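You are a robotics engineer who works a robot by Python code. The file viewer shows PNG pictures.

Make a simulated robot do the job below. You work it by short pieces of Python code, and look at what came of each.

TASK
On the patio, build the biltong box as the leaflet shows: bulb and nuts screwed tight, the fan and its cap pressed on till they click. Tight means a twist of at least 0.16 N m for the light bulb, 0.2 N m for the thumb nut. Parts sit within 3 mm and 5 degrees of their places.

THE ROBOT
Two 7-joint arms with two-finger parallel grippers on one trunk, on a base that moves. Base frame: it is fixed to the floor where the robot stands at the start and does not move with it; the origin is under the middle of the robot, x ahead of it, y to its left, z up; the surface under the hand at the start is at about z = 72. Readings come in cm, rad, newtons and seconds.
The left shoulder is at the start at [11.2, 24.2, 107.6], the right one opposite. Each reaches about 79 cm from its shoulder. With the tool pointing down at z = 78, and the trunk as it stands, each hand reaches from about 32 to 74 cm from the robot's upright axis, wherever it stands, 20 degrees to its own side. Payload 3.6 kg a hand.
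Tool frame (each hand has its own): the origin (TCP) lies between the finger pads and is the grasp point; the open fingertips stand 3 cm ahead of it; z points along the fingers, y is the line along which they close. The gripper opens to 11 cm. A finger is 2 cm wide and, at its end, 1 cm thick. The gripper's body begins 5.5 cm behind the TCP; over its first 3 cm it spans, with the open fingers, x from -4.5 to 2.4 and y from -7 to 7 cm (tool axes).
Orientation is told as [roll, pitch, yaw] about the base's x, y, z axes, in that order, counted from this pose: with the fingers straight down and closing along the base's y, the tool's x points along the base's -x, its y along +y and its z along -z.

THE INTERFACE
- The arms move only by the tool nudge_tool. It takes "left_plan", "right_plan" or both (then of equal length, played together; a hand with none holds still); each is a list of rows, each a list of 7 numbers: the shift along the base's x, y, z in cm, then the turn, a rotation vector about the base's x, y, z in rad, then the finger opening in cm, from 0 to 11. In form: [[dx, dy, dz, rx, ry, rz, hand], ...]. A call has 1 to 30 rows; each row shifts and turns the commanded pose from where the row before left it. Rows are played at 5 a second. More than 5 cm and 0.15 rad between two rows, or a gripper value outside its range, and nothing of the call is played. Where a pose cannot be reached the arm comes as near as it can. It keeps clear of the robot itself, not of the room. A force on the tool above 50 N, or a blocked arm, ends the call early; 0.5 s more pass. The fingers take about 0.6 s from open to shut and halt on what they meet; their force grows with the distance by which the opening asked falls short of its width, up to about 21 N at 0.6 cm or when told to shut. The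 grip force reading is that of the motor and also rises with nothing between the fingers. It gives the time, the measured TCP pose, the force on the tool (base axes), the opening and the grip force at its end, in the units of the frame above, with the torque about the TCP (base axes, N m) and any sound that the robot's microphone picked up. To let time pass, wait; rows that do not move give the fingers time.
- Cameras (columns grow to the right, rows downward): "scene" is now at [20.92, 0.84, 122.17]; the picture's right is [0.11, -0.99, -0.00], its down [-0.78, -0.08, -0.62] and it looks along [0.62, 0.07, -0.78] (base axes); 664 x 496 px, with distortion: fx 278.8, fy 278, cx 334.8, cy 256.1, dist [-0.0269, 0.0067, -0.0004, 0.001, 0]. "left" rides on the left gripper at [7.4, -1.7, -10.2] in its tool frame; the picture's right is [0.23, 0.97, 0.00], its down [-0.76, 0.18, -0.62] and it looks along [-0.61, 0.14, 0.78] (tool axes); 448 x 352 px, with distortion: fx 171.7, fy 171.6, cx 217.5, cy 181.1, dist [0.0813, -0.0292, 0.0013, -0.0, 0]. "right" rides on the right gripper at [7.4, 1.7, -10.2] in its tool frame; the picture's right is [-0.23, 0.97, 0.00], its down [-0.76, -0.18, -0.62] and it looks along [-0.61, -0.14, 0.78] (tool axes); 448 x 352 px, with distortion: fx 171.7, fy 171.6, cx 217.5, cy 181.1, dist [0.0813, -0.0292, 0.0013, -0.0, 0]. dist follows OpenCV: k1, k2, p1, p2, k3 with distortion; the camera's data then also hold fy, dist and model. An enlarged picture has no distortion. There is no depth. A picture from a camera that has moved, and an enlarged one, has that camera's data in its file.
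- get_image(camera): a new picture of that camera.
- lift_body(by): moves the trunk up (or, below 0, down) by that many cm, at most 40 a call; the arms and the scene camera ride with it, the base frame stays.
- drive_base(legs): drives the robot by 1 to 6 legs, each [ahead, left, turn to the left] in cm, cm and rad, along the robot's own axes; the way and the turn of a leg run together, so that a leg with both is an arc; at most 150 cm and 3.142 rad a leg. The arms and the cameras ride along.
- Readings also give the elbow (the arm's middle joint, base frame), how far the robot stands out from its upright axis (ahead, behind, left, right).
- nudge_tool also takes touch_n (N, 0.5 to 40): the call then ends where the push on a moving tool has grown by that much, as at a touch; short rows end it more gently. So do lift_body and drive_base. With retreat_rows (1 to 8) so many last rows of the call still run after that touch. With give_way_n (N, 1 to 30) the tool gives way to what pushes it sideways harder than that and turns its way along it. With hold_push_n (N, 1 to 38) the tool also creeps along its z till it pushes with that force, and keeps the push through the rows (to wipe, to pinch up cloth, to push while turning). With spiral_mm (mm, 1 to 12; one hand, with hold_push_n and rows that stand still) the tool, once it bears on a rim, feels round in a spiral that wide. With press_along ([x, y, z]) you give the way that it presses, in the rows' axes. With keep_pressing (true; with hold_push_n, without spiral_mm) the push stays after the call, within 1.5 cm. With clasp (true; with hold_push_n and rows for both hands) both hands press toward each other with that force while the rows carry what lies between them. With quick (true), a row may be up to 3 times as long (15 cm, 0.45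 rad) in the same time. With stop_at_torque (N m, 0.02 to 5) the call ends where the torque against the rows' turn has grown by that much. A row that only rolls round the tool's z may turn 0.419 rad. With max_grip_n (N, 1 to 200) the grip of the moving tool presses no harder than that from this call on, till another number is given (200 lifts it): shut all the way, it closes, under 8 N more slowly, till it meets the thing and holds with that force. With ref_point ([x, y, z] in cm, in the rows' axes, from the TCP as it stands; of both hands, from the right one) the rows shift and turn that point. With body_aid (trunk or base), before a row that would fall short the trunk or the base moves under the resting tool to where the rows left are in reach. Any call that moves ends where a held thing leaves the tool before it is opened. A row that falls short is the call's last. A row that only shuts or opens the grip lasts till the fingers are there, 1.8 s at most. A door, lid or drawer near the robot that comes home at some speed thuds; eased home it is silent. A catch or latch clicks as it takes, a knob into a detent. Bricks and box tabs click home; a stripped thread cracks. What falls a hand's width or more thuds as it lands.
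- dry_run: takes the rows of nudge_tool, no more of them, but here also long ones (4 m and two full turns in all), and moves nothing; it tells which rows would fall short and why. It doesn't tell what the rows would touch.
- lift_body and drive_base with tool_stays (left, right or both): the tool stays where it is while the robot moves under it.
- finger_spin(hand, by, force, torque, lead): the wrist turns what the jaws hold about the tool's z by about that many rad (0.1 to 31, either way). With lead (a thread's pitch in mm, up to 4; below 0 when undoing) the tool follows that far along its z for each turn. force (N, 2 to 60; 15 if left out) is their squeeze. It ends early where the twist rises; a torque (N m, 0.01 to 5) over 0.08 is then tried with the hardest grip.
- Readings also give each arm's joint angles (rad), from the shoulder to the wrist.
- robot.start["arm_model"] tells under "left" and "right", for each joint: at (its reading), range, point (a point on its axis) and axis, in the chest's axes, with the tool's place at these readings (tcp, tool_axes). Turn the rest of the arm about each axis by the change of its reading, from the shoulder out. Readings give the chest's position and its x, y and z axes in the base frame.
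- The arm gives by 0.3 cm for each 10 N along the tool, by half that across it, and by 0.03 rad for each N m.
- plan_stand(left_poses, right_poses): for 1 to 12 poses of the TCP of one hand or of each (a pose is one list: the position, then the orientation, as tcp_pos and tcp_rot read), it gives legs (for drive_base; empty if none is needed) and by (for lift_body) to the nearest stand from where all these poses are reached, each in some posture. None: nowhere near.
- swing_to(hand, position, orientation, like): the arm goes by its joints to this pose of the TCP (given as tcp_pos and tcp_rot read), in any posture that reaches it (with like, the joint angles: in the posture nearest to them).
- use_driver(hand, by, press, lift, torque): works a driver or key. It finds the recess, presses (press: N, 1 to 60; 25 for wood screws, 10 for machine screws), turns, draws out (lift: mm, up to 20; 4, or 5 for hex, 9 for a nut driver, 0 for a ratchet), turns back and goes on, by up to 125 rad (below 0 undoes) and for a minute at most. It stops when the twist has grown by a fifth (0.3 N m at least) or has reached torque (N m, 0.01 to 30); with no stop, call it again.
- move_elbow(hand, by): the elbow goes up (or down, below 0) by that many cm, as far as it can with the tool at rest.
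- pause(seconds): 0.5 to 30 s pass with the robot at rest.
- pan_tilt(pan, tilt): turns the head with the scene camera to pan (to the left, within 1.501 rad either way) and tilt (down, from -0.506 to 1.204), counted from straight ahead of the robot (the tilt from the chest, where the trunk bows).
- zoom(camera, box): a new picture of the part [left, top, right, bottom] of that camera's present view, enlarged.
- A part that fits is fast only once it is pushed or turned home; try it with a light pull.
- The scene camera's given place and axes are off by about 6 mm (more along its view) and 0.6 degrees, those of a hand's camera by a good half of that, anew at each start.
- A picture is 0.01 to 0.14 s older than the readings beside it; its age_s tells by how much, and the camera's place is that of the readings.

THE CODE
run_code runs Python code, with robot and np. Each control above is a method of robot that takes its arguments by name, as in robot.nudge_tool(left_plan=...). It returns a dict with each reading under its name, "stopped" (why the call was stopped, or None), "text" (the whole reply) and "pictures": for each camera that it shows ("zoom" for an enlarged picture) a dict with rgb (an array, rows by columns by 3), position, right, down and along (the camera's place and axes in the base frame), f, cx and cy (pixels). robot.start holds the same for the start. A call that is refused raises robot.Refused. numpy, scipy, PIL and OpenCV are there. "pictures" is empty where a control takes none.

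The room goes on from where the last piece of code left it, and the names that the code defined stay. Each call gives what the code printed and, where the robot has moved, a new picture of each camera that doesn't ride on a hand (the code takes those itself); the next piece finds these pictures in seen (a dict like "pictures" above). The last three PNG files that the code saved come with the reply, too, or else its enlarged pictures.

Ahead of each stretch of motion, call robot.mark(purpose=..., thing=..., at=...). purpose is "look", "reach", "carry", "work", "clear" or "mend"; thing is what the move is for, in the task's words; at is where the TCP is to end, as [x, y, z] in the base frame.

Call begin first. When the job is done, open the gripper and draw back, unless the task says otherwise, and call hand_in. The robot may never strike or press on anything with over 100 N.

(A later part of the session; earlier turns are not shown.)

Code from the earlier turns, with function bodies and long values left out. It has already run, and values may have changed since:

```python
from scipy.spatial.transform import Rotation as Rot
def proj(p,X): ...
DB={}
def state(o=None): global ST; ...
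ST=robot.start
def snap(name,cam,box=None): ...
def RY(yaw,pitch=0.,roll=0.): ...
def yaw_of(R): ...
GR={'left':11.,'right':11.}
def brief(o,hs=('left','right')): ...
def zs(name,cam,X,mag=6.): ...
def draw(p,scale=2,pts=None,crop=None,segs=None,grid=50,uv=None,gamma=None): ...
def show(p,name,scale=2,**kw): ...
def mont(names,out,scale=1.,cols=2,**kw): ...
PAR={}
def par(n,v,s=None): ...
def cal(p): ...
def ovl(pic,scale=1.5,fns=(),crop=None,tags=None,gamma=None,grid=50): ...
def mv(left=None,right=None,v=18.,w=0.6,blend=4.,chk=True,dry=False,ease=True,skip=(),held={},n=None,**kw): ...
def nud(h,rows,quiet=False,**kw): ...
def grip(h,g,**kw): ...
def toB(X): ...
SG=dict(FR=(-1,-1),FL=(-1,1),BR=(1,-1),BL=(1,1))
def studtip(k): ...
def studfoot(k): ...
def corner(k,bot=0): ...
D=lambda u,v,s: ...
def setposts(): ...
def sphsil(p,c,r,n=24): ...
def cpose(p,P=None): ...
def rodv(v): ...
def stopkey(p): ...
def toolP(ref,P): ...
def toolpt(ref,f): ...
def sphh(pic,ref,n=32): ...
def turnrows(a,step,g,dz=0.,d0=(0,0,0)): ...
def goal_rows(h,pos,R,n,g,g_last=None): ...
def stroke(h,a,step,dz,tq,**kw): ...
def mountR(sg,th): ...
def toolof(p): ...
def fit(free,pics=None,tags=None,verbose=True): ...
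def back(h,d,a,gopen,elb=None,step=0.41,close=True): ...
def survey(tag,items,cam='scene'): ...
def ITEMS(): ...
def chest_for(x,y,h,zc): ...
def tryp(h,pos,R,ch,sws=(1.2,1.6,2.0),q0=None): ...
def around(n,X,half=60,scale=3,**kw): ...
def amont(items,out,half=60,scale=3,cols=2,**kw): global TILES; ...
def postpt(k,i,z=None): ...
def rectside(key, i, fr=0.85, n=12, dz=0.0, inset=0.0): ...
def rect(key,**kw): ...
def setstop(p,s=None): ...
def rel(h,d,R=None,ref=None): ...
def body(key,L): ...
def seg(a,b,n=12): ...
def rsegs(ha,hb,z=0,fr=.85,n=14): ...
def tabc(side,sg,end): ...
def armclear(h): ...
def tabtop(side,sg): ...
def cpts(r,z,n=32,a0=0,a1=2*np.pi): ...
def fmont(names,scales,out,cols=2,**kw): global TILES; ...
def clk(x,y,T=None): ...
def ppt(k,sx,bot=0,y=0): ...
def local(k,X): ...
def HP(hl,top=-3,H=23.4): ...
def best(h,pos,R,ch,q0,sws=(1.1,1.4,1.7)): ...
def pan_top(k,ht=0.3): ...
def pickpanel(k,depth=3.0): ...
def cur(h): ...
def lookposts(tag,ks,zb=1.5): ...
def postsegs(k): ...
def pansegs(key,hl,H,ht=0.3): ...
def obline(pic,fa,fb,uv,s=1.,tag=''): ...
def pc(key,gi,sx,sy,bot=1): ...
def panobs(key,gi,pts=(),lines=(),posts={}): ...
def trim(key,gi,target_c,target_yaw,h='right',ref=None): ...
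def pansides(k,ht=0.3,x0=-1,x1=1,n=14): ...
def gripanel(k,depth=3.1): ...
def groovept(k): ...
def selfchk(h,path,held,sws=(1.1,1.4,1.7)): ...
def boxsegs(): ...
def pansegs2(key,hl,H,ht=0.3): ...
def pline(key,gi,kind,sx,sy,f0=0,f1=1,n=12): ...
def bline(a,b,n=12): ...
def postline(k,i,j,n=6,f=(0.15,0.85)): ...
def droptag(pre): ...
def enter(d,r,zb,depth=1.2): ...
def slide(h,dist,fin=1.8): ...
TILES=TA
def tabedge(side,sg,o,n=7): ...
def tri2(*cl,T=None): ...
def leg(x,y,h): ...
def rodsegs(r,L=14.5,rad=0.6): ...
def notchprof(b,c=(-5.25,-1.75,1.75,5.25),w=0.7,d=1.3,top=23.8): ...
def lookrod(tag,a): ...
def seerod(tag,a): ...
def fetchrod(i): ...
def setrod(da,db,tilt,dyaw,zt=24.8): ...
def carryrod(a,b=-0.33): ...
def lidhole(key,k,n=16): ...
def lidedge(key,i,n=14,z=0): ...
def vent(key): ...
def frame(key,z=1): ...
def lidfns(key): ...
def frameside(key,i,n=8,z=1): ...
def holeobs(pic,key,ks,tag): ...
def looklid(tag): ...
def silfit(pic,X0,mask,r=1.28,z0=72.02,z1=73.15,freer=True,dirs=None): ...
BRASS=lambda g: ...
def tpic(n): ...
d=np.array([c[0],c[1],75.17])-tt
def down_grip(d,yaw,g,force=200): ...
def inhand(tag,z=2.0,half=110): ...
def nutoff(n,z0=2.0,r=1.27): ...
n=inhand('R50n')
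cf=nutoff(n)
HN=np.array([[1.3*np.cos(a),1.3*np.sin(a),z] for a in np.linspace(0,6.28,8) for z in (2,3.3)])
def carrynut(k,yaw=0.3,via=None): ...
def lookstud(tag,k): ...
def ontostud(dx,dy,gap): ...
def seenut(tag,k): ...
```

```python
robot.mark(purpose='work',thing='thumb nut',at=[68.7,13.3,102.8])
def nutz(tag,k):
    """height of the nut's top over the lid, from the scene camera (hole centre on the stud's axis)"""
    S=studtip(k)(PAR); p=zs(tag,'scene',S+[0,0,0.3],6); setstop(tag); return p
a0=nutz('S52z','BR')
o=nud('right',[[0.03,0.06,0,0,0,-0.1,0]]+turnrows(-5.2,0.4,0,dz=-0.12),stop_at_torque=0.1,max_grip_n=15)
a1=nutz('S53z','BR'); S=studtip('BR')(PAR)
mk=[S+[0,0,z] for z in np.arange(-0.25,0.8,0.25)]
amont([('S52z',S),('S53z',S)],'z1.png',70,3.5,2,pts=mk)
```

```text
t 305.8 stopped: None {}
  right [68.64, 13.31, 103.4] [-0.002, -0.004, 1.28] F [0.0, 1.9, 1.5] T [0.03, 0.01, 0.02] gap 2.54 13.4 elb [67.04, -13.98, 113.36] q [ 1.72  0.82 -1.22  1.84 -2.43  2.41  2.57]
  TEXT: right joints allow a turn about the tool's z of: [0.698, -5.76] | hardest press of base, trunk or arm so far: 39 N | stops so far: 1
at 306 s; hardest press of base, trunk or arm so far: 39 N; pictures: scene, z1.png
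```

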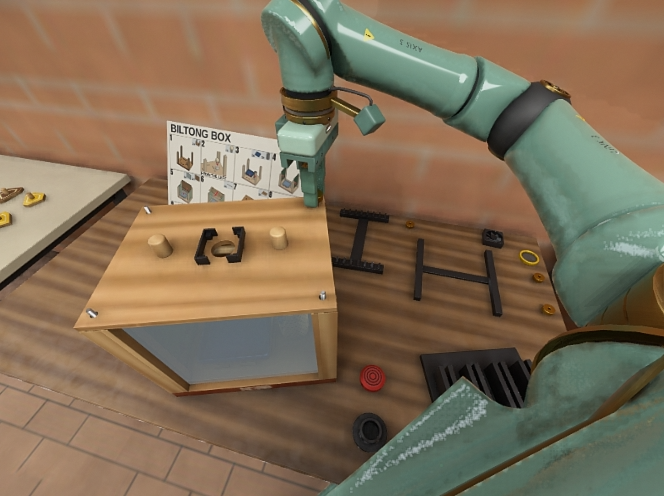

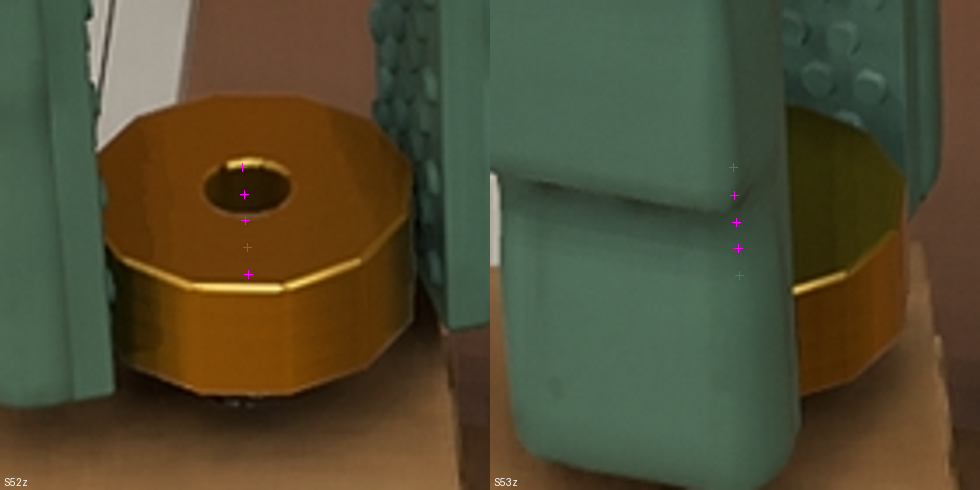

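```python
def spin(by,tq=0.3,force=12):
    o=robot.finger_spin(hand='right',by=by,force=force,torque=tq,lead=1.0); state(o); GR['right']=float(o['right_finger_gap']); brief(o,['right']); print([ (k,v) for k,v in o.items() if not k.startswith(('left','right','chest','text','pictures'))]); return o
o=spin(31)
nutz('S54z','BR'); amont([('S54z',S)],'z1.png',70,3,1,pts=[S+[0,0,z] for z in np.arange(-0.25,0.8,0.25)])
```

```text
t 369.2 stopped: None {}
  right [68.66, 13.23, 103.2] [-0.004, 0.01, 0.929] F [-0.7, 0.7, -0.4] T [0.0, 0.01, 0.01] gap 3.95 0.1 elb [67.16, -14.11, 113.21] q [ 1.73  0.81 -1.23  1.83 -2.43  2.41  2.91]
  TEXT: hardest press of base, trunk or arm so far: 39 N | stops so far: 1 | fingers rolled: 19.199 | strokes: 7
[('stopped', None), ('clock', 369.2), ('trunk travel left (down, up)', [-25.0, 51.3]), ('robot x, y, heading', [15.04, 5.09, 0.598]), ('stands out', [54.6, 30.1, 61.7, 52.2]), ('head pan, tilt', [-0.599, 0.85]), ('hardest press of base, trunk or arm so far', '39 N'), ('stops so far', 1), ('fingers rolled', 19.199), ('strokes', 7)]
at 369 s; hardest press of base, trunk or arm so far: 39 N; pictures: scene, z1.png
```

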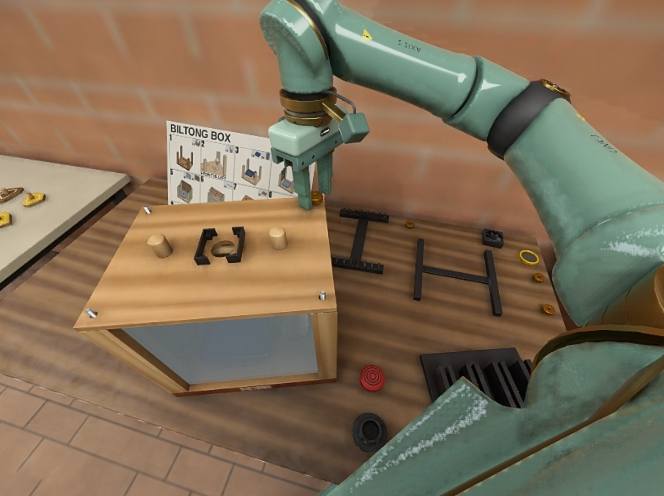

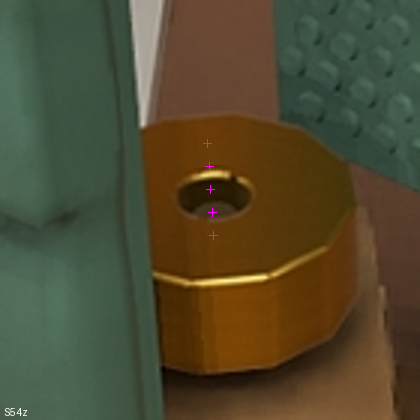

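```python
def q7(): return ST['right_joint angles'][6]
def cyc(step=0.41,d=(0,0,0),tq=0.08,force=13,lo=-2.72,hi=2.8,maxa=9):
    if ST['right_finger_gap']<3.2: grip('right',3.6,quiet=True)
    a=min(q7()-lo,maxa); n=int(np.ceil((a-0.14)/0.415))
    rows=[[*d,0,0,0.14,3.6]]+[[0,0,0,0,0,(a-0.14)/n,3.6]]*n+[[0,0,0,0,0,0,0]]
    o=nud('right',rows,quiet=True,max_grip_n=force)
    if o['stopped']: brief(o,['right']); return o,0
    y0=q7(); F0=o['right_wrist_force']; a=min(hi-y0,maxa)
    o=nud('right',turnrows(-a,step,0,dz=-0.1*a/6.283),quiet=True,stop_at_torque=tq)
    print('t',o['clock'],'q7 %.2f->%.2f'%(y0,q7()),'F0',F0,'F',o['right_wrist_force'],'T',o['right_ft_torque'],'gap',o['right_finger_gap'],'z',o['right_tcp_pos'][2],'elb',o['right_elbow'],o['stopped'] and o['stopped'][:70])
    return o,q7()-y0
tot=0
for k in range(4):
    o,a=cyc(d=(0,0.03,0.08) if k==0 else (0,0,0)); tot+=a
    if o['stopped'] or o['right_elbow'][2]<106 or np.abs(o['right_wrist_force']).max()>9: break
print(tot); nutz('S55z','BR'); amont([('S55z',S)],'z1.png',70,3,1,pts=[S+[0,0,z] for z in np.arange(-0.25,0.8,0.25)])
```

```text
t 374.6 q7 -2.46->-1.63 F0 [-1.6, 0.4, 1.4] F [-3.7, -1.1, 0.7] T [0.07, 0.06, -0.02] gap 2.49 z 103.29 elb [65.76, -15.42, 121.3] stopped in row 4 (right hand): the torque grew by the amount asked; th
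0.8270000000000002
at 375 s; hardest press of base, trunk or arm so far: 39 N; pictures: scene, z1.png
```

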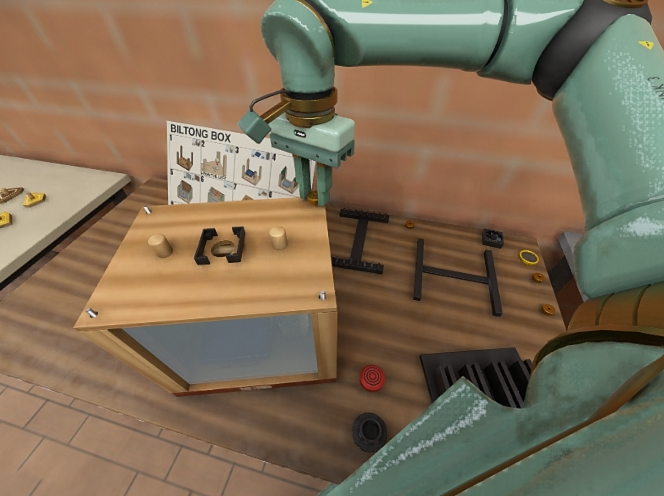

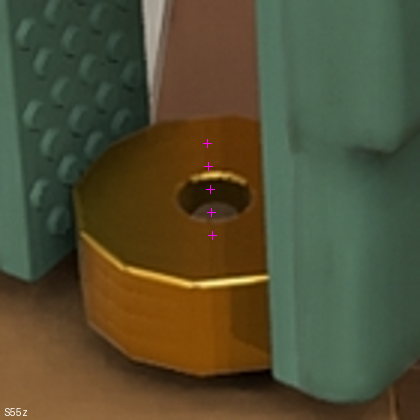

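```python
def fwd(step=0.41,tq=0.16,hi=2.8,maxa=9,d0=(0,0,0)):
    y0=q7(); a=min(hi-y0,maxa)
    o=nud('right',turnrows(-a,step,0,dz=-0.1*a/6.283,d0=d0),quiet=True,stop_at_torque=tq)
    print('t',o['clock'],'q7 %.2f->%.2f'%(y0,q7()),'a %.2f'%a,'F',o['right_wrist_force'],'T',o['right_ft_torque'],'gap',o['right_finger_gap'],'z',o['right_tcp_pos'][2],'elb',o['right_elbow'],o['stopped'] and o['stopped'][:70])
    return o,(q7()-y0 if o['stopped'] else a)
def cyc(step=0.41,d=(0,0,0),tq=0.16,force=13,lo=-2.85,hi=2.8,maxa=9):
    if ST['right_finger_gap']<3.2: grip('right',3.6,quiet=True)
    a=min(q7()-lo,maxa); n=int(np.ceil((a-0.14)/0.415))
    rows=[[*d,0,0,0.14,3.6]]+[[0,0,0,0,0,(a-0.14)/n,3.6]]*n+[[0,0,0,0,0,0,0]]
    o=nud('right',rows,quiet=True,max_grip_n=force)
    if o['stopped']: brief(o,['right']); return o,0
    print('  F0',o['right_wrist_force'],end=' ')
    return fwd(step,tq,hi,maxa)
o,a=fwd(); tot+=a
for k in range(3):
    if o['stopped'] or o['right_elbow'][2]<106 or np.abs(o['right_wrist_force']).max()>9: break
    o,a=cyc(); tot+=a
print(tot); nutz('S55z','BR'); amont([('S55z',S)],'z1.png',70,3,1,pts=[S+[0,0,z] for z in np.arange(-0.25,0.8,0.25)])
```

```text
t 375.7 q7 -1.63->-0.92 a 4.43 F [2.8, -1.2, -0.4] T [0.02, 0.02, 0.06] gap 2.39 z 103.38 elb [65.84, -15.66, 120.46] stopped in row 4 (right hand): the torque grew by the amount asked; th
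1.544
at 376 s; hardest press of base, trunk or arm so far: 39 N; pictures: scene, z1.png
```

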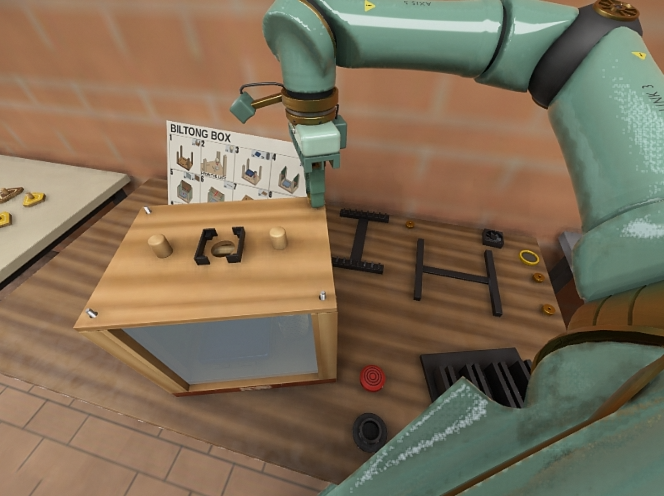

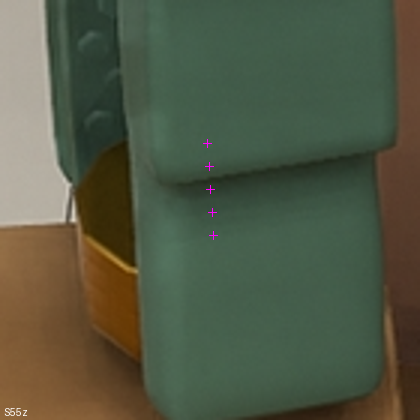

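```python
zs('R56','right',S+[0,0,0.2],4); setstop('R56'); t,R=toolof('R56'); print(t,S,(S-t)@R, ST['right_grasp_force'])
show(cal('R56'),'z1.png',1.7,grid=0,segs=[t+cpts(1.27,2.25)@R.T,S+cpts(1.27,0.18)])
```

```text
[ 68.62  13.22 103.32] [ 68.59  13.31 100.89] [ 0.07 -0.    2.44] 12.2
at 376 s; hardest press of base, trunk or arm so far: 39 N; pictures: z1.png
```

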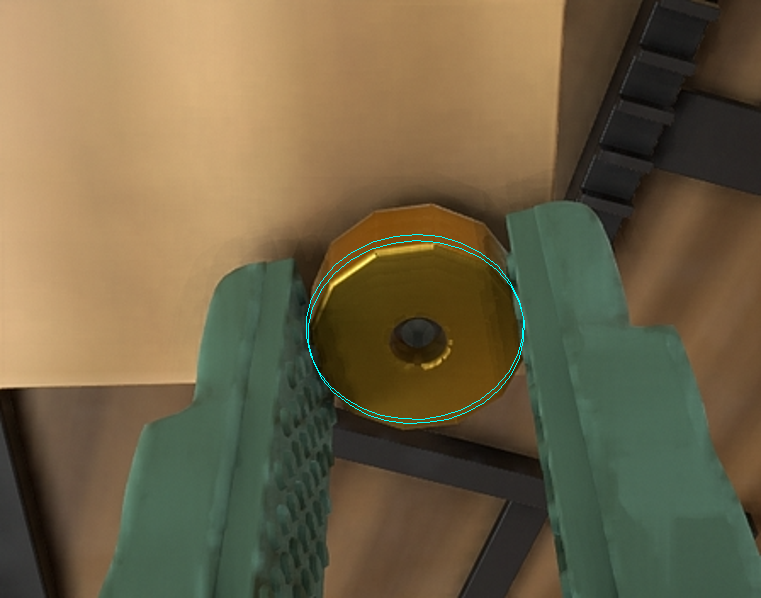

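```python
ims=[]
for k in range(3):
    o=nud('right',[[0,0,-0.002,0,0,-0.15,0]]*3,quiet=True); tot+=0.45
    print(o['right_ft_torque'],o['right_wrist_force'],o['right_finger_gap'],o['right_grasp_force'],q7())
    t,R=cur('right'); zs('R57','right',t+R@[0,0,2.3],6); ims.append(draw(DB['R57'],1.0,grid=0))
mont(ims,'z1.png',cols=3)
```

```text
[-0.02, -0.05, -0.02] [2.1, 0.5, 1.8] 2.53 13.3 -0.475
[-0.04, -0.06, 0.15] [2.5, 1.0, 2.2] 2.43 13.7 -0.037
[-0.05, -0.06, -0.04] [1.0, 0.2, 0.4] 2.45 11.6 0.393
at 379 s; hardest press of base, trunk or arm so far: 39 N; pictures: scene, z1.png
```

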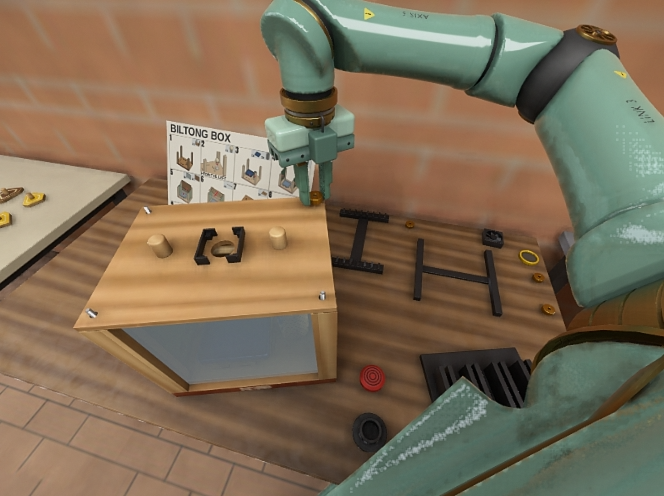

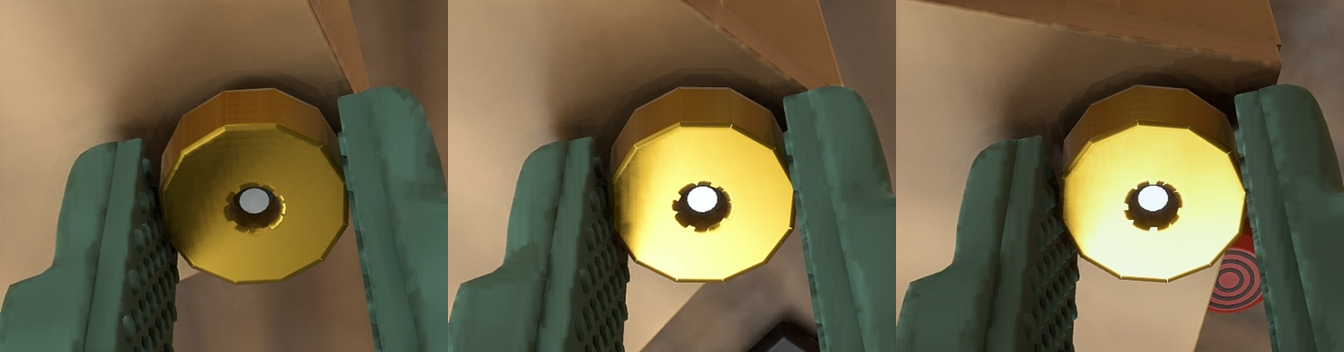

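```python
ims=[];ims2=[]
for k in range(4):
    if k: 
        o=nud('right',[[0,0,0,0,0,-0.09,0],[0,0,0,0,0,0,0],[0,0,0,0,0,0,0]],quiet=True); print(o['right_ft_torque'],o['right_mean force'],o['right_finger_gap'],o['right_grasp_force'],q7())
    t,R=cur('right'); zs('R57','right',t+R@[0,0,2.3],6); ims.append(draw(DB['R57'],1.6,grid=0,crop=[140,70,370,300]))
    nutz('S57','BR'); u,v=proj(cal('S57'),S+[0,0,-.3])[0].astype(int); ims2.append(draw(cal('S57'),3.2,grid=0,crop=[u-57,v-57,u+58,v+58],segs=[S+cpts(1.3,-1.2)]))
mont(ims+ims2,'z1.png',cols=4)
```

```text
[-0.01, 0.03, -0.01] [0.91, -1.27, -0.31] 2.43 12.3 0.48
[-0.02, 0.01, 0.06] [1.31, -1.61, 1.37] 2.39 11.5 0.567
[-0.05, 0.01, 0.16] [-0.65, -1.54, 0.16] 2.41 12.2 0.642
at 382 s; hardest press of base, trunk or arm so far: 39 N; pictures: scene, z1.png
```

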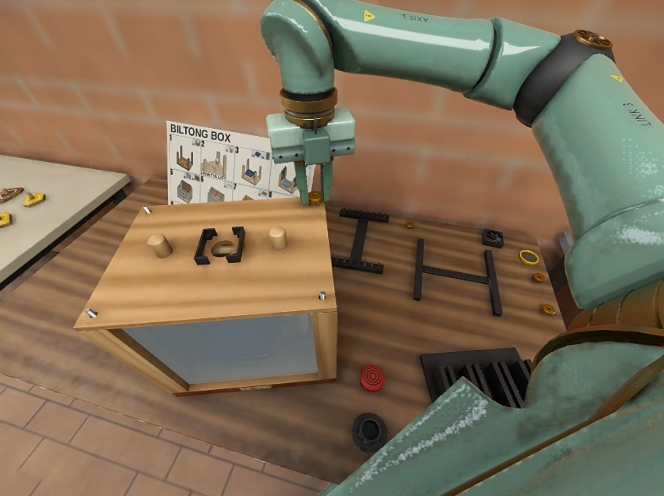

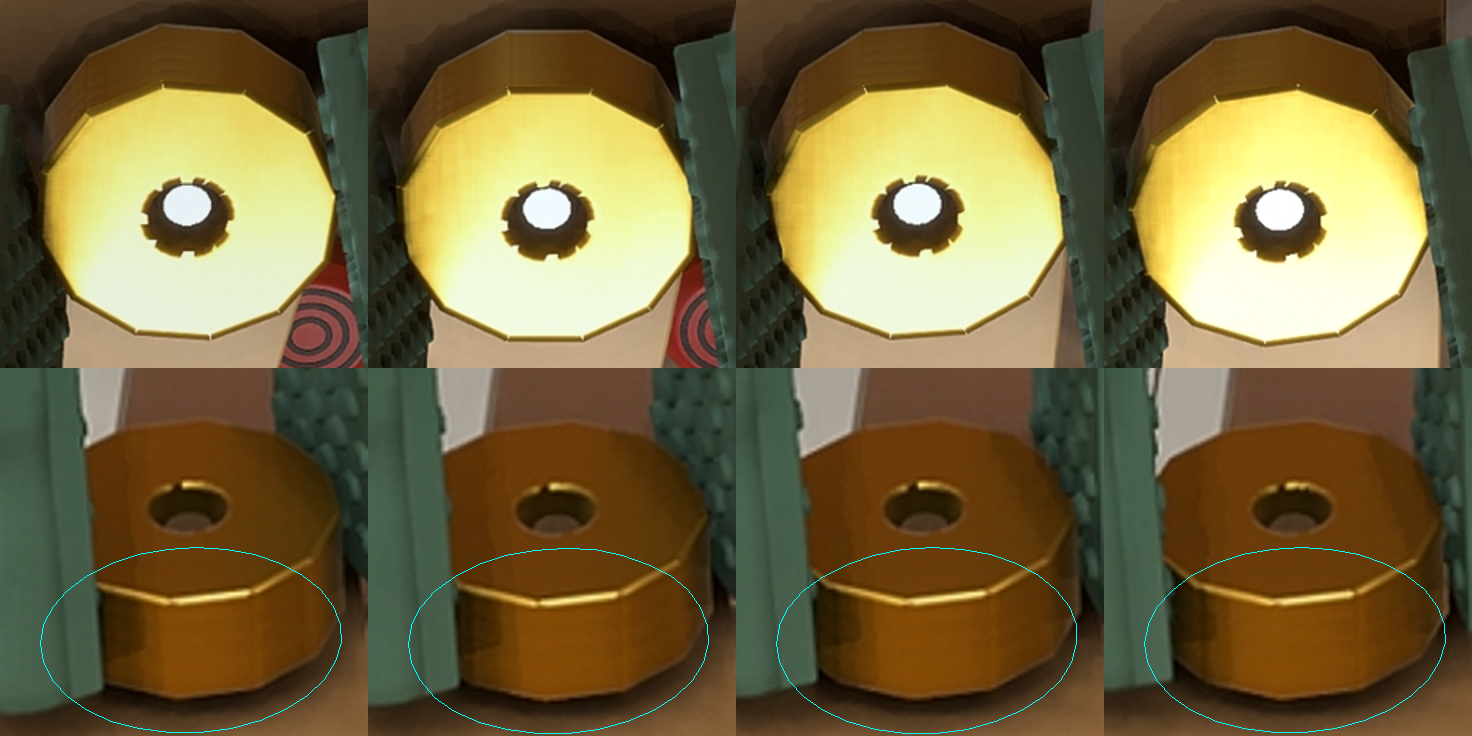

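```python
def facets(k):
    S=studtip(k)(PAR); nutz('S57',k); u,v=proj(cal('S57'),S+[0,0,-.3])[0].astype(int); return draw(cal('S57'),2.6,grid=0,crop=[u-57,v-57,u+58,v+58],pts=[S+[0,0,z] for z in(0,.25)])
ims=[facets('BR')]
for k in range(4):
    o=nud('right',[[0,0,0,0,0,-0.07,0],[0,0,0,0,0,-0.07,0]],quiet=True,max_grip_n=200); print(o['right_ft_torque'],o['right_wrist_force'],o['right_finger_gap'],o['right_grasp_force'],q7(),[l for l in o['text'].split('\n') if 'sound' in l or 'crack' in l or 'click' in l])
    ims.append(facets('BR'))
    if o['right_ft_torque'][2]>0.33: break
mont(ims,'z1.png',cols=5)
```

```text
[-0.04, -0.01, 0.2] [1.6, 1.3, 0.4] 2.45 20.8 0.777 []
[0.05, 0.0, 0.22] [-0.6, 1.7, 1.3] 2.52 21.0 0.911 []
[0.03, 0.04, 0.1] [0.3, -0.3, 1.3] 2.52 20.8 1.045 []
[0.03, -0.04, 0.0] [0.6, 1.7, -0.1] 2.44 21.5 1.183 []
at 385 s; hardest press of base, trunk or arm so far: 39 N; pictures: scene, z1.png
```

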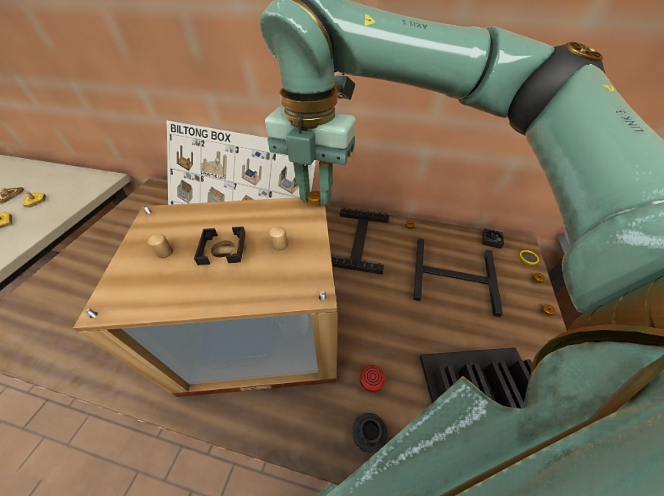

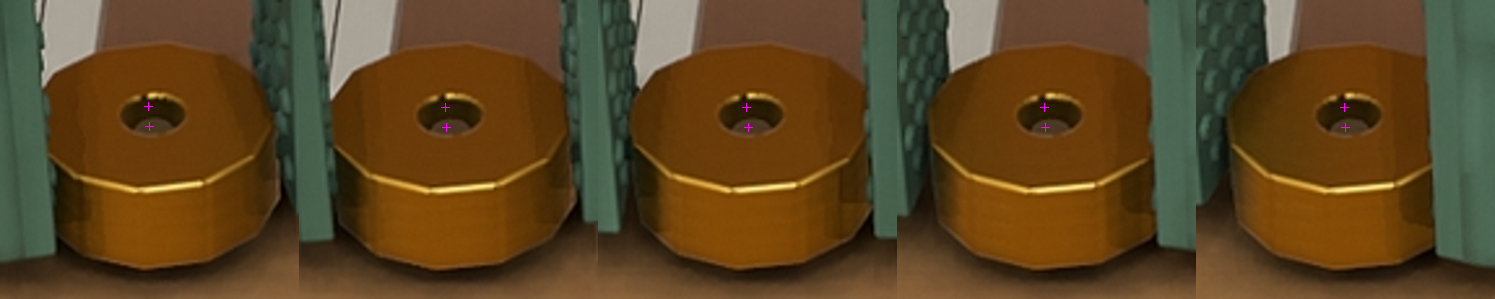

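```python
import inspect
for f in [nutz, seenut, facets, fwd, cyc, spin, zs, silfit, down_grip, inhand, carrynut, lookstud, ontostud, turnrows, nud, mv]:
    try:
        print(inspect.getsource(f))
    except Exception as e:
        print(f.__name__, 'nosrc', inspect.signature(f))
print(PAR)
```

```text
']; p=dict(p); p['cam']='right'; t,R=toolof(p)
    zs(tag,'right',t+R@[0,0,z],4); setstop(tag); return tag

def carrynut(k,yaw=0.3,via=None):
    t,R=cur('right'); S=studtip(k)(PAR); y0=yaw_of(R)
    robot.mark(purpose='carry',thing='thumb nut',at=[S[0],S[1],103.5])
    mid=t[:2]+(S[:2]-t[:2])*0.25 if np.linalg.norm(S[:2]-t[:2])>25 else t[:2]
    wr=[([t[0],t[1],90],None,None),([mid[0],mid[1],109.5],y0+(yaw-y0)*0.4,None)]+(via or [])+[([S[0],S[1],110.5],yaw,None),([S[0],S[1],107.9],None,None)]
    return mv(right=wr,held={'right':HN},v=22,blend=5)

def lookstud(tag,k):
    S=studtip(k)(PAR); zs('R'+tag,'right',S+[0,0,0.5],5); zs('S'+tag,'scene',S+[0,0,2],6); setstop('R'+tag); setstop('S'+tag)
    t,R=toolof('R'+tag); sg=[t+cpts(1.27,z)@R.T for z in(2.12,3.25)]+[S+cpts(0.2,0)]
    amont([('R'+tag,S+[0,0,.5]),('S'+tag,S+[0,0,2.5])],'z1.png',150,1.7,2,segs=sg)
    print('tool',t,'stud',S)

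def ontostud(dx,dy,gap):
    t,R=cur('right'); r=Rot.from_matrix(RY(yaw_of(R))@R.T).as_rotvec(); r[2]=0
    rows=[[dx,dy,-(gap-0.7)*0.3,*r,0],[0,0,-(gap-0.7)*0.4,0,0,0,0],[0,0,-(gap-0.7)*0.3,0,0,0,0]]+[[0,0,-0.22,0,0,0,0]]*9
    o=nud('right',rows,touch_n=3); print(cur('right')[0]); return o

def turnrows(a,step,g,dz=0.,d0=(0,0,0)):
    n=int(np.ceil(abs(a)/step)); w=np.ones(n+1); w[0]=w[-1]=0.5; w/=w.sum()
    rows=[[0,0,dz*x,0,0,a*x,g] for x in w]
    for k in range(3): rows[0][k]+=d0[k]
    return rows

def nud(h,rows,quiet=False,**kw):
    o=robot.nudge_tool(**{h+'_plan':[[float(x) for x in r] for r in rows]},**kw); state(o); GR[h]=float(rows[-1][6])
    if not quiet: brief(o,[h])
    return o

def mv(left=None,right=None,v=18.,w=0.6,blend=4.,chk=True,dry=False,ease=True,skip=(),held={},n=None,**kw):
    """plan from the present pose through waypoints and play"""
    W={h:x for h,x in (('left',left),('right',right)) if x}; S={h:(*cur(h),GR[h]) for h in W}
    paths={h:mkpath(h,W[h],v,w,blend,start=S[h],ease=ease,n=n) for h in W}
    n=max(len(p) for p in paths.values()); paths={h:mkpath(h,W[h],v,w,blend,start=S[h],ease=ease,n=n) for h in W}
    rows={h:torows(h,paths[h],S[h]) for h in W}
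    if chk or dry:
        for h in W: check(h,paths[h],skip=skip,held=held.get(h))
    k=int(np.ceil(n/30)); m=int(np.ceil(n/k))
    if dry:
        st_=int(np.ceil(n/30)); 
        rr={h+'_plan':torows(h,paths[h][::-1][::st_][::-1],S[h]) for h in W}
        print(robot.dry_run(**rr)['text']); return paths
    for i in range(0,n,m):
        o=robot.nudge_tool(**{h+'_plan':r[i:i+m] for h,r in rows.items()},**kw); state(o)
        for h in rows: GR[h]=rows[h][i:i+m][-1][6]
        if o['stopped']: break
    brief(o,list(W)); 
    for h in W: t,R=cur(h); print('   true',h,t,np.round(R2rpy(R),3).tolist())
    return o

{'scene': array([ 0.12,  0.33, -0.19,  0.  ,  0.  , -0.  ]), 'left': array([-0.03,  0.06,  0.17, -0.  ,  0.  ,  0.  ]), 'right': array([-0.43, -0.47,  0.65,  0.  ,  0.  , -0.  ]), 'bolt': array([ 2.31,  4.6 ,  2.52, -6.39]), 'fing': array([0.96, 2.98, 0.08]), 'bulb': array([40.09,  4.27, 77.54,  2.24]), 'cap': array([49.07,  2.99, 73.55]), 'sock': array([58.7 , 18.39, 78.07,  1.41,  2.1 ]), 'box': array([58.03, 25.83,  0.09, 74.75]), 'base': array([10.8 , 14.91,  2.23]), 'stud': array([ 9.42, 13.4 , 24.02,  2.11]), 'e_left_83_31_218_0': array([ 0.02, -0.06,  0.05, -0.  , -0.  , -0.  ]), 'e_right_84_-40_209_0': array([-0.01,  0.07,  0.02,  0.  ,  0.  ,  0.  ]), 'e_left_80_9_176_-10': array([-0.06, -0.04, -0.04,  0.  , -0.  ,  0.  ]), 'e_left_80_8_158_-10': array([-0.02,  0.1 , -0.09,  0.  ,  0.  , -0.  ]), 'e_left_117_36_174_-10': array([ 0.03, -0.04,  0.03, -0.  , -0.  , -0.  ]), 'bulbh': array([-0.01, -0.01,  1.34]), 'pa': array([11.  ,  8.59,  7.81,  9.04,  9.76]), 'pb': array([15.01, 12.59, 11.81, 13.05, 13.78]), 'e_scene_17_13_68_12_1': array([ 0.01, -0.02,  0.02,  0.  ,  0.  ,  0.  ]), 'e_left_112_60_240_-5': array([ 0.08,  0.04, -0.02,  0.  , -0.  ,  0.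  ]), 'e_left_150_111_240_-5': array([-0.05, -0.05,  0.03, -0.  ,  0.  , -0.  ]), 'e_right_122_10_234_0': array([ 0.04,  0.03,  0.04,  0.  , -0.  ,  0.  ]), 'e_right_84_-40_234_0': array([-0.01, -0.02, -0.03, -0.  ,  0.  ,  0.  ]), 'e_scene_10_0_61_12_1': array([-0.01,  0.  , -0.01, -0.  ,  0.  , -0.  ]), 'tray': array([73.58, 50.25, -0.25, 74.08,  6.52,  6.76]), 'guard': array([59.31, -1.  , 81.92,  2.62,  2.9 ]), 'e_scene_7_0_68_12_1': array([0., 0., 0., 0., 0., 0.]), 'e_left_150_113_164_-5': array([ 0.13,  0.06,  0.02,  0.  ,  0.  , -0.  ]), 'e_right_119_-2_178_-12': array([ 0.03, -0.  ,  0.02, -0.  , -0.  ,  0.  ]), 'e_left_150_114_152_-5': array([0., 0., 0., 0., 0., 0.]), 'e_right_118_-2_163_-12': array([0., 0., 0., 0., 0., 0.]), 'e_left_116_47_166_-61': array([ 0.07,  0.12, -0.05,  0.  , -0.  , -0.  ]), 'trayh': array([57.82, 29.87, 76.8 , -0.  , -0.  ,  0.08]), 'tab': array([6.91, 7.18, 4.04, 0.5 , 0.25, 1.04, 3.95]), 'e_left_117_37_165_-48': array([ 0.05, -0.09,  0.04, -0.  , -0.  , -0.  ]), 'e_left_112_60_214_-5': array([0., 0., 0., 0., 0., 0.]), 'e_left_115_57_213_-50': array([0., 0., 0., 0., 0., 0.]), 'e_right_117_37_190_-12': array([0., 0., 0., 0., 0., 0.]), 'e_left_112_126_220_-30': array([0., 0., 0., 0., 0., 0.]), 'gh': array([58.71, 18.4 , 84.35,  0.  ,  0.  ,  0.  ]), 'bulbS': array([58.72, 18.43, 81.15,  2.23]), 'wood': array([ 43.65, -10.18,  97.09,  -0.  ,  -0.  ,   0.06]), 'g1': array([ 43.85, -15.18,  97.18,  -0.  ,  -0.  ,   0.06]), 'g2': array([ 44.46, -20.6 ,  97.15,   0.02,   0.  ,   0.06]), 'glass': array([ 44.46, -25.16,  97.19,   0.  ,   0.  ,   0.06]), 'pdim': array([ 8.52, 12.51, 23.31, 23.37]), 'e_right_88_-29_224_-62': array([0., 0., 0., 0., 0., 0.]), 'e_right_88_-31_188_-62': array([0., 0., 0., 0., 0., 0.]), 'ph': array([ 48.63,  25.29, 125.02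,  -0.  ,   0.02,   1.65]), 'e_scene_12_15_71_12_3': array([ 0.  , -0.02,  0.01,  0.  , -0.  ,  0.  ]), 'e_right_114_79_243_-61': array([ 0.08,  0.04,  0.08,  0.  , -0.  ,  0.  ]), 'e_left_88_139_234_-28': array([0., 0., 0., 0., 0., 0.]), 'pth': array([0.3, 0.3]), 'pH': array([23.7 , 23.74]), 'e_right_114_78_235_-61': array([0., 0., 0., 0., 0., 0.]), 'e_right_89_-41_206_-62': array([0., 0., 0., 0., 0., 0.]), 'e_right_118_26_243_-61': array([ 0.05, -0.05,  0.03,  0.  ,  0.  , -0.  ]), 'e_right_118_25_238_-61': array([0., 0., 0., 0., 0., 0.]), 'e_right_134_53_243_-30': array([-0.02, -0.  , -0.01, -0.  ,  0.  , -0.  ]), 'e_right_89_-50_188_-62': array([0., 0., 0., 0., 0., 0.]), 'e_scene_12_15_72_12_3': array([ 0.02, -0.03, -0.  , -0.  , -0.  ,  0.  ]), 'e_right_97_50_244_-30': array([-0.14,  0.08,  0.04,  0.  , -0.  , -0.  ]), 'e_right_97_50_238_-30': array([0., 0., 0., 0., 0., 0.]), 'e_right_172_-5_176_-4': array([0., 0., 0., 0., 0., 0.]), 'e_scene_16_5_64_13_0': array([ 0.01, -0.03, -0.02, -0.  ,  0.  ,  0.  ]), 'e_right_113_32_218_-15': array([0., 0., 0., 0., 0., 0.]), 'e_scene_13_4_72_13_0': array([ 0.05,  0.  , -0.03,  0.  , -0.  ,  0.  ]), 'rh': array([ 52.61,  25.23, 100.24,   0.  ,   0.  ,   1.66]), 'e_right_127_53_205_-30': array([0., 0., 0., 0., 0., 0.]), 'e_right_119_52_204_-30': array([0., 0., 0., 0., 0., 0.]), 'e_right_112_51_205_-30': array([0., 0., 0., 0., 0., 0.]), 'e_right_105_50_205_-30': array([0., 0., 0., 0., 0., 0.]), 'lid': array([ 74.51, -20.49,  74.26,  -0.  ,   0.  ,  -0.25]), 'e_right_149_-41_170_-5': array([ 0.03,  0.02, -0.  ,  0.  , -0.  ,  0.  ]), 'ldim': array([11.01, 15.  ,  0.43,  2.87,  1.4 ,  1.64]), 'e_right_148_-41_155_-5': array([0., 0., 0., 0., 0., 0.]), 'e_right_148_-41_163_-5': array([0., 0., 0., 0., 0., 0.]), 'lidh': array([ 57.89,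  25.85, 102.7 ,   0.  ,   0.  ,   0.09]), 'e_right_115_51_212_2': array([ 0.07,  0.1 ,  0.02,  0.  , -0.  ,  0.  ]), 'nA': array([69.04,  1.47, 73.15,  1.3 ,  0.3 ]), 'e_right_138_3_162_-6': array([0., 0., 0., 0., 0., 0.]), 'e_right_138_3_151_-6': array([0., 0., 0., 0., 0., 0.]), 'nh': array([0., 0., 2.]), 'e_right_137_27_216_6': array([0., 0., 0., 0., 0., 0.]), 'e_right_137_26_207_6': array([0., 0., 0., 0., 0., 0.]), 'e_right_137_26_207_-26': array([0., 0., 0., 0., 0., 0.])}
at 385 s; hardest press of base, trunk or arm so far: 39 N; pictures: none, as the robot has not moved
```

```python
from PIL import Image
S=studtip(3)(PAR) if False else None
for k in range(4): print(k, SG[k], studtip(k)(PAR))
import cv2
def rawz(cam,X,mag,fn):
    zs('tmp',cam,X,mag)
    p=PIC['tmp'] if 'PIC' in globals() else None
    return p
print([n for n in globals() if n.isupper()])
```

```text
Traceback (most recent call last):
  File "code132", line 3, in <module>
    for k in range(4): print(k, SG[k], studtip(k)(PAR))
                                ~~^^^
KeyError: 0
at 385 s; hardest press of base, trunk or arm so far: 39 N; pictures: none, as the robot has not moved
```

```python
print(SG)
for k in SG: print(k, studtip(k)(PAR))
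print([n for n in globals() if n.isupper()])
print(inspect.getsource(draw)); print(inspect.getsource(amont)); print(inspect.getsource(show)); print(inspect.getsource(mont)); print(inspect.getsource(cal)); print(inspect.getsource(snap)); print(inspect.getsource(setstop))
```

```text
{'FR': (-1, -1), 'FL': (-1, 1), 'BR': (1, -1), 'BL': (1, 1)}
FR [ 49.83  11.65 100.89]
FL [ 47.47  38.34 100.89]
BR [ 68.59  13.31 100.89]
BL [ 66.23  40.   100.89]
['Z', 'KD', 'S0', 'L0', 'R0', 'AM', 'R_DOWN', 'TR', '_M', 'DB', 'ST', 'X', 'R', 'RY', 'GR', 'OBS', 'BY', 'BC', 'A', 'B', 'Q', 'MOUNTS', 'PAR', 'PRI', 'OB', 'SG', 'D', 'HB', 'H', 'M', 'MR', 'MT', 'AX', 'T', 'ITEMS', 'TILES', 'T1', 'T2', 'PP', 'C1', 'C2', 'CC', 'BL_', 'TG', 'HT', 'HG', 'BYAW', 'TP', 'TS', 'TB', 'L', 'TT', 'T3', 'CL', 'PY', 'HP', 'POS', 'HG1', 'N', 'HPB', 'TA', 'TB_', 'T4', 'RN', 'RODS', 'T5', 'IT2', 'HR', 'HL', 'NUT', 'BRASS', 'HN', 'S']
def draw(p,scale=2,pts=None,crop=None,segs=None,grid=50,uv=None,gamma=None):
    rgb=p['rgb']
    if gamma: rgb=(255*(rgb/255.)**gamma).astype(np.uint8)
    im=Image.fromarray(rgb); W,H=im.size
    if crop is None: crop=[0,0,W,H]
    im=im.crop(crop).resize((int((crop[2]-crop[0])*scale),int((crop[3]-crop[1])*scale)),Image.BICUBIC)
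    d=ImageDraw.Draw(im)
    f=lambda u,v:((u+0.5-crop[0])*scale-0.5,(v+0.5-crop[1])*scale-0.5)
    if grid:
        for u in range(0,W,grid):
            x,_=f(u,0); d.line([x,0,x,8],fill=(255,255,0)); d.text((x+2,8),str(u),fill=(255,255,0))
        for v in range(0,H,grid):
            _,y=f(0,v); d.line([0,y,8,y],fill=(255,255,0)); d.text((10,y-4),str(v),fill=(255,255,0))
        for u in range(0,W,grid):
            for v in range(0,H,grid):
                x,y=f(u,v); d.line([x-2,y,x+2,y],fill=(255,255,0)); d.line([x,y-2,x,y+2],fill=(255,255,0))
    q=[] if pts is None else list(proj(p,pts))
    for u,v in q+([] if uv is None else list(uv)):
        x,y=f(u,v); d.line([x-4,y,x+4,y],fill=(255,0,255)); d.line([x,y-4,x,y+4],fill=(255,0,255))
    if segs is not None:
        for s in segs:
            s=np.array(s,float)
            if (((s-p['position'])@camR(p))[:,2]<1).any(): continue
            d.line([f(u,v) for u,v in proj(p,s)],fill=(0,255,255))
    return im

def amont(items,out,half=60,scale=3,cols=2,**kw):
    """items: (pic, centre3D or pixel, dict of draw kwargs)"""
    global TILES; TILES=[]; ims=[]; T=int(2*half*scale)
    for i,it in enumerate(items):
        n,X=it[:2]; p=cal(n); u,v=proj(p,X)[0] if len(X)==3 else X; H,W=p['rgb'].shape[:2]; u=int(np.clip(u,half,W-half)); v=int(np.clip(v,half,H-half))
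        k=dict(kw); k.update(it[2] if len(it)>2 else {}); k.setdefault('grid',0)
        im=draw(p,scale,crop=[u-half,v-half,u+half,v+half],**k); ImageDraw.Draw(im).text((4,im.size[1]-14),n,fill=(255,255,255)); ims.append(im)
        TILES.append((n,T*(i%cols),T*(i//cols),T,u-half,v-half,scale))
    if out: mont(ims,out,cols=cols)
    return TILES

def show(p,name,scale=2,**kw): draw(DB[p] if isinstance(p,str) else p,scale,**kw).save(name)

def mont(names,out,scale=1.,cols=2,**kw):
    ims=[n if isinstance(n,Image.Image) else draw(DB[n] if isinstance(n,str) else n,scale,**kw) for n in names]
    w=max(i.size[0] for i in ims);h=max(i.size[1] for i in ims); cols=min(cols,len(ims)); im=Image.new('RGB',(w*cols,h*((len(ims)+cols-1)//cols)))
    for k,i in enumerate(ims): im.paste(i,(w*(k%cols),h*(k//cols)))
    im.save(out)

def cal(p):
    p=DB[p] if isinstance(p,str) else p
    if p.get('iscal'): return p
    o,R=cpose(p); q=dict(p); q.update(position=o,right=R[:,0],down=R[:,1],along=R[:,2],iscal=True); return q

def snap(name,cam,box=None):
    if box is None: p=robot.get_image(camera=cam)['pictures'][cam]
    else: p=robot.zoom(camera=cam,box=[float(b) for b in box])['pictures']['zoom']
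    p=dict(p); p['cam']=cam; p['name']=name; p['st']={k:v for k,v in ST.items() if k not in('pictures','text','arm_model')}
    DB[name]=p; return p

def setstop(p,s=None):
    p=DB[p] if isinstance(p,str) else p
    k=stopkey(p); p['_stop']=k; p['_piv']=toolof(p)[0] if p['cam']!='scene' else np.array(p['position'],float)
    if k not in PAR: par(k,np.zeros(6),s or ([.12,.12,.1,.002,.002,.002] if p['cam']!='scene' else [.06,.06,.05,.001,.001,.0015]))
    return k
at 385 s; hardest press of base, trunk or arm so far: 39 N; pictures: none, as the robot has not moved
```

```python
S=studtip('BR')(PAR)
zs('Sx1','scene',S+[0,0,0],6); zs('Rx1','right',S+[0,0,0],5); snap('Rx0','right'); snap('Sx0','scene')
zs('Sx2','scene',studtip('FR')(PAR),6)
for n in ['Sx1','Rx1','Sx2']: setstop(n)
mont(['Sx1','Sx2'],'z1.png',1.3,grid=0)
mont(['Rx1','Rx0'],'z2.png',1.8,grid=0)
show('Sx0','z3.png',1.6,grid=0)
brief(ST,['right'])
```

```text
t 385.0 stopped: None {}
  right [68.56, 13.27, 103.25] [-0.001, 0.01, 2.813] F [0.6, 1.7, -0.1] T [0.03, -0.04, 0.0] gap 2.44 21.5 elb [66.76, -14.98, 116.92] q [ 1.92  0.84 -1.48  1.85 -2.18  2.17  1.18]
  TEXT: right joints allow a turn about the tool's z of: [2.269, -4.189] | hardest press of base, trunk or arm so far: 39 N | stops so far: 1
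at 385 s; hardest press of base, trunk or arm so far: 39 N; pictures: z1.png, z2.png, z3.png
```

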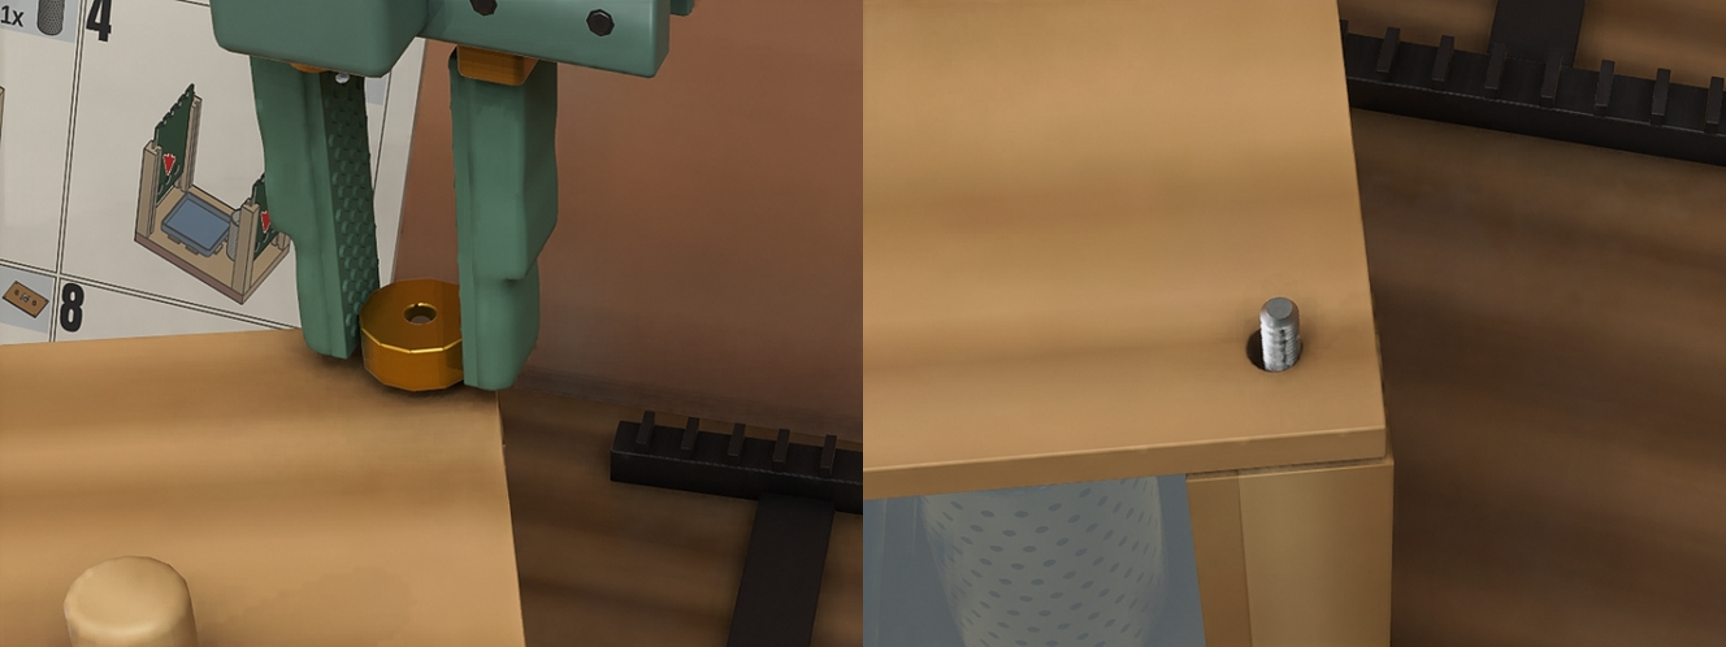

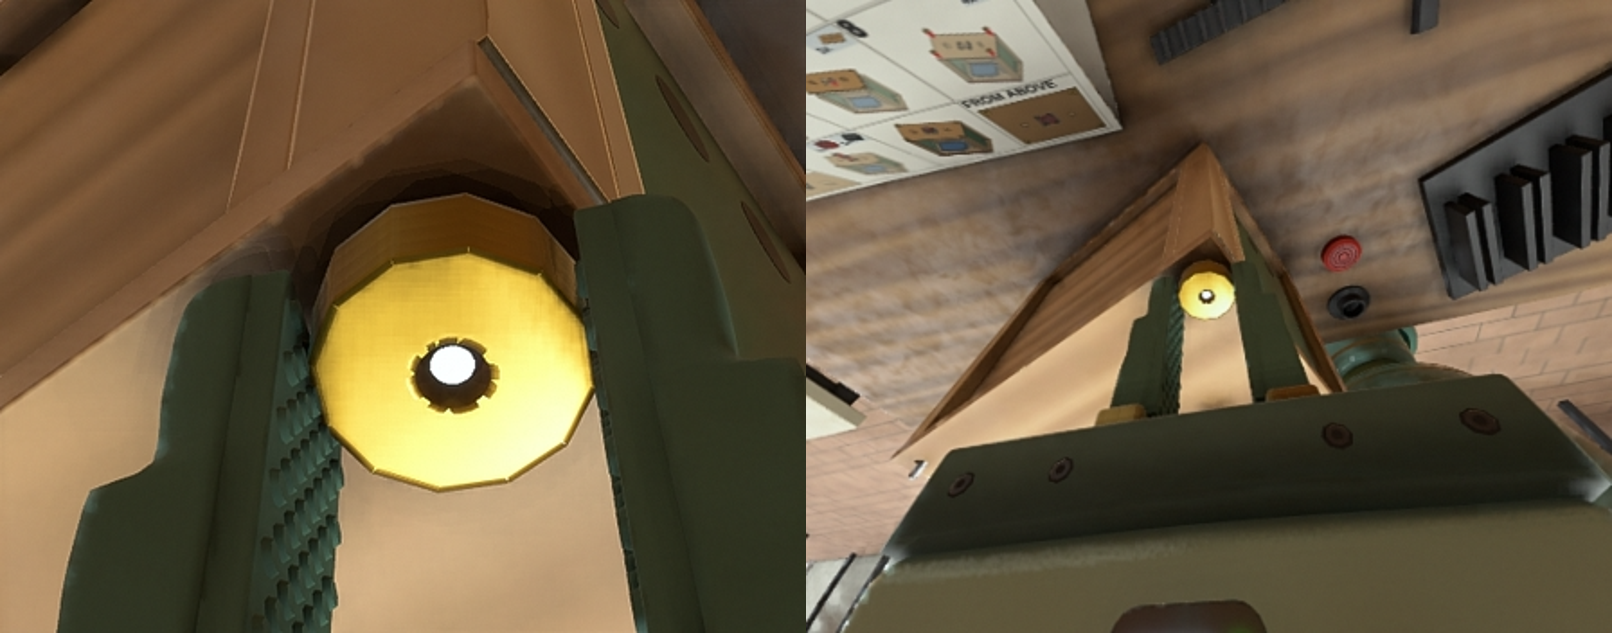

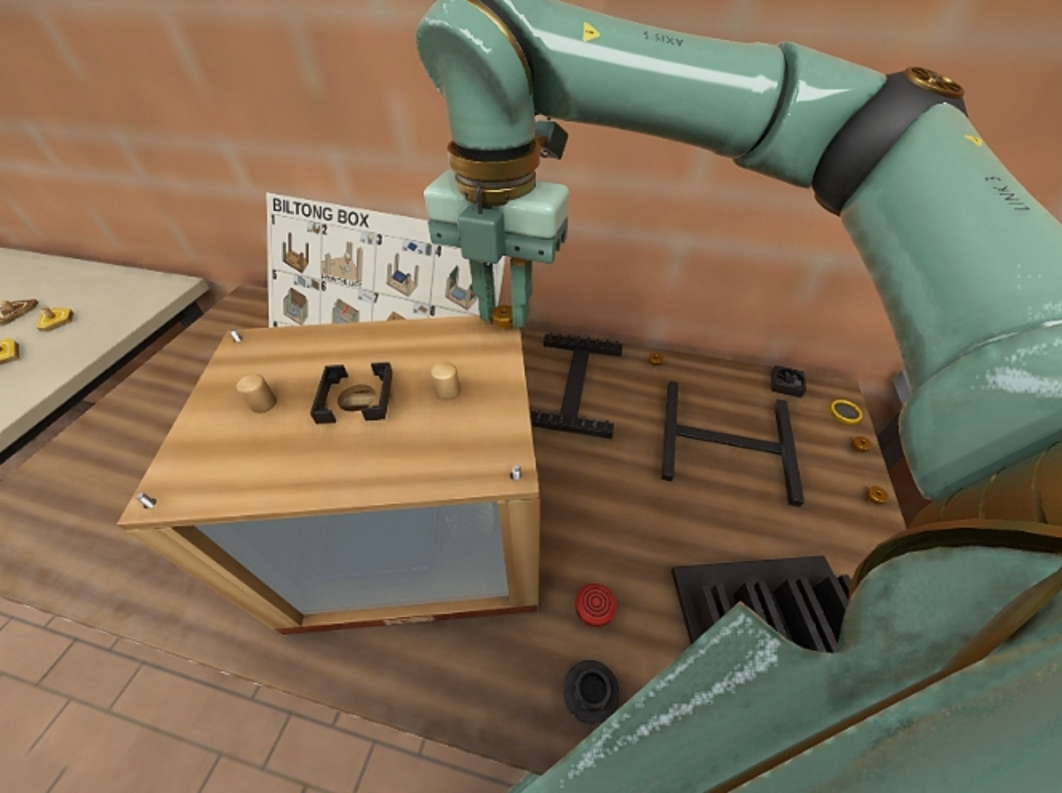

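```python
for k in ['FR','FL','BL']:
    zs('Sy'+k,'scene',studtip(k)(PAR),6); setstop('Sy'+k)
amont([('Sy'+k,studtip(k)(PAR)-[0,0,.6]) for k in ['FR','FL','BL']],'z1.png',45,6.5,3)
print(TILES)
snap('Lx0','left'); show('Lx0','z2.png',2,pts=[studtip('BR')(PAR)],grid=0)
print(cal('SyFR')['position'])
```

```text
[('SyFR', 0, 0, 585, 274, 208, 6.5), ('SyFL', 585, 0, 585, 296, 205, 6.5), ('SyBL', 1170, 0, 585, 292, 217, 6.5)]
[ 31.28  10.51 128.21]
at 385 s; hardest press of base, trunk or arm so far: 39 N; pictures: z1.png, z2.png
```

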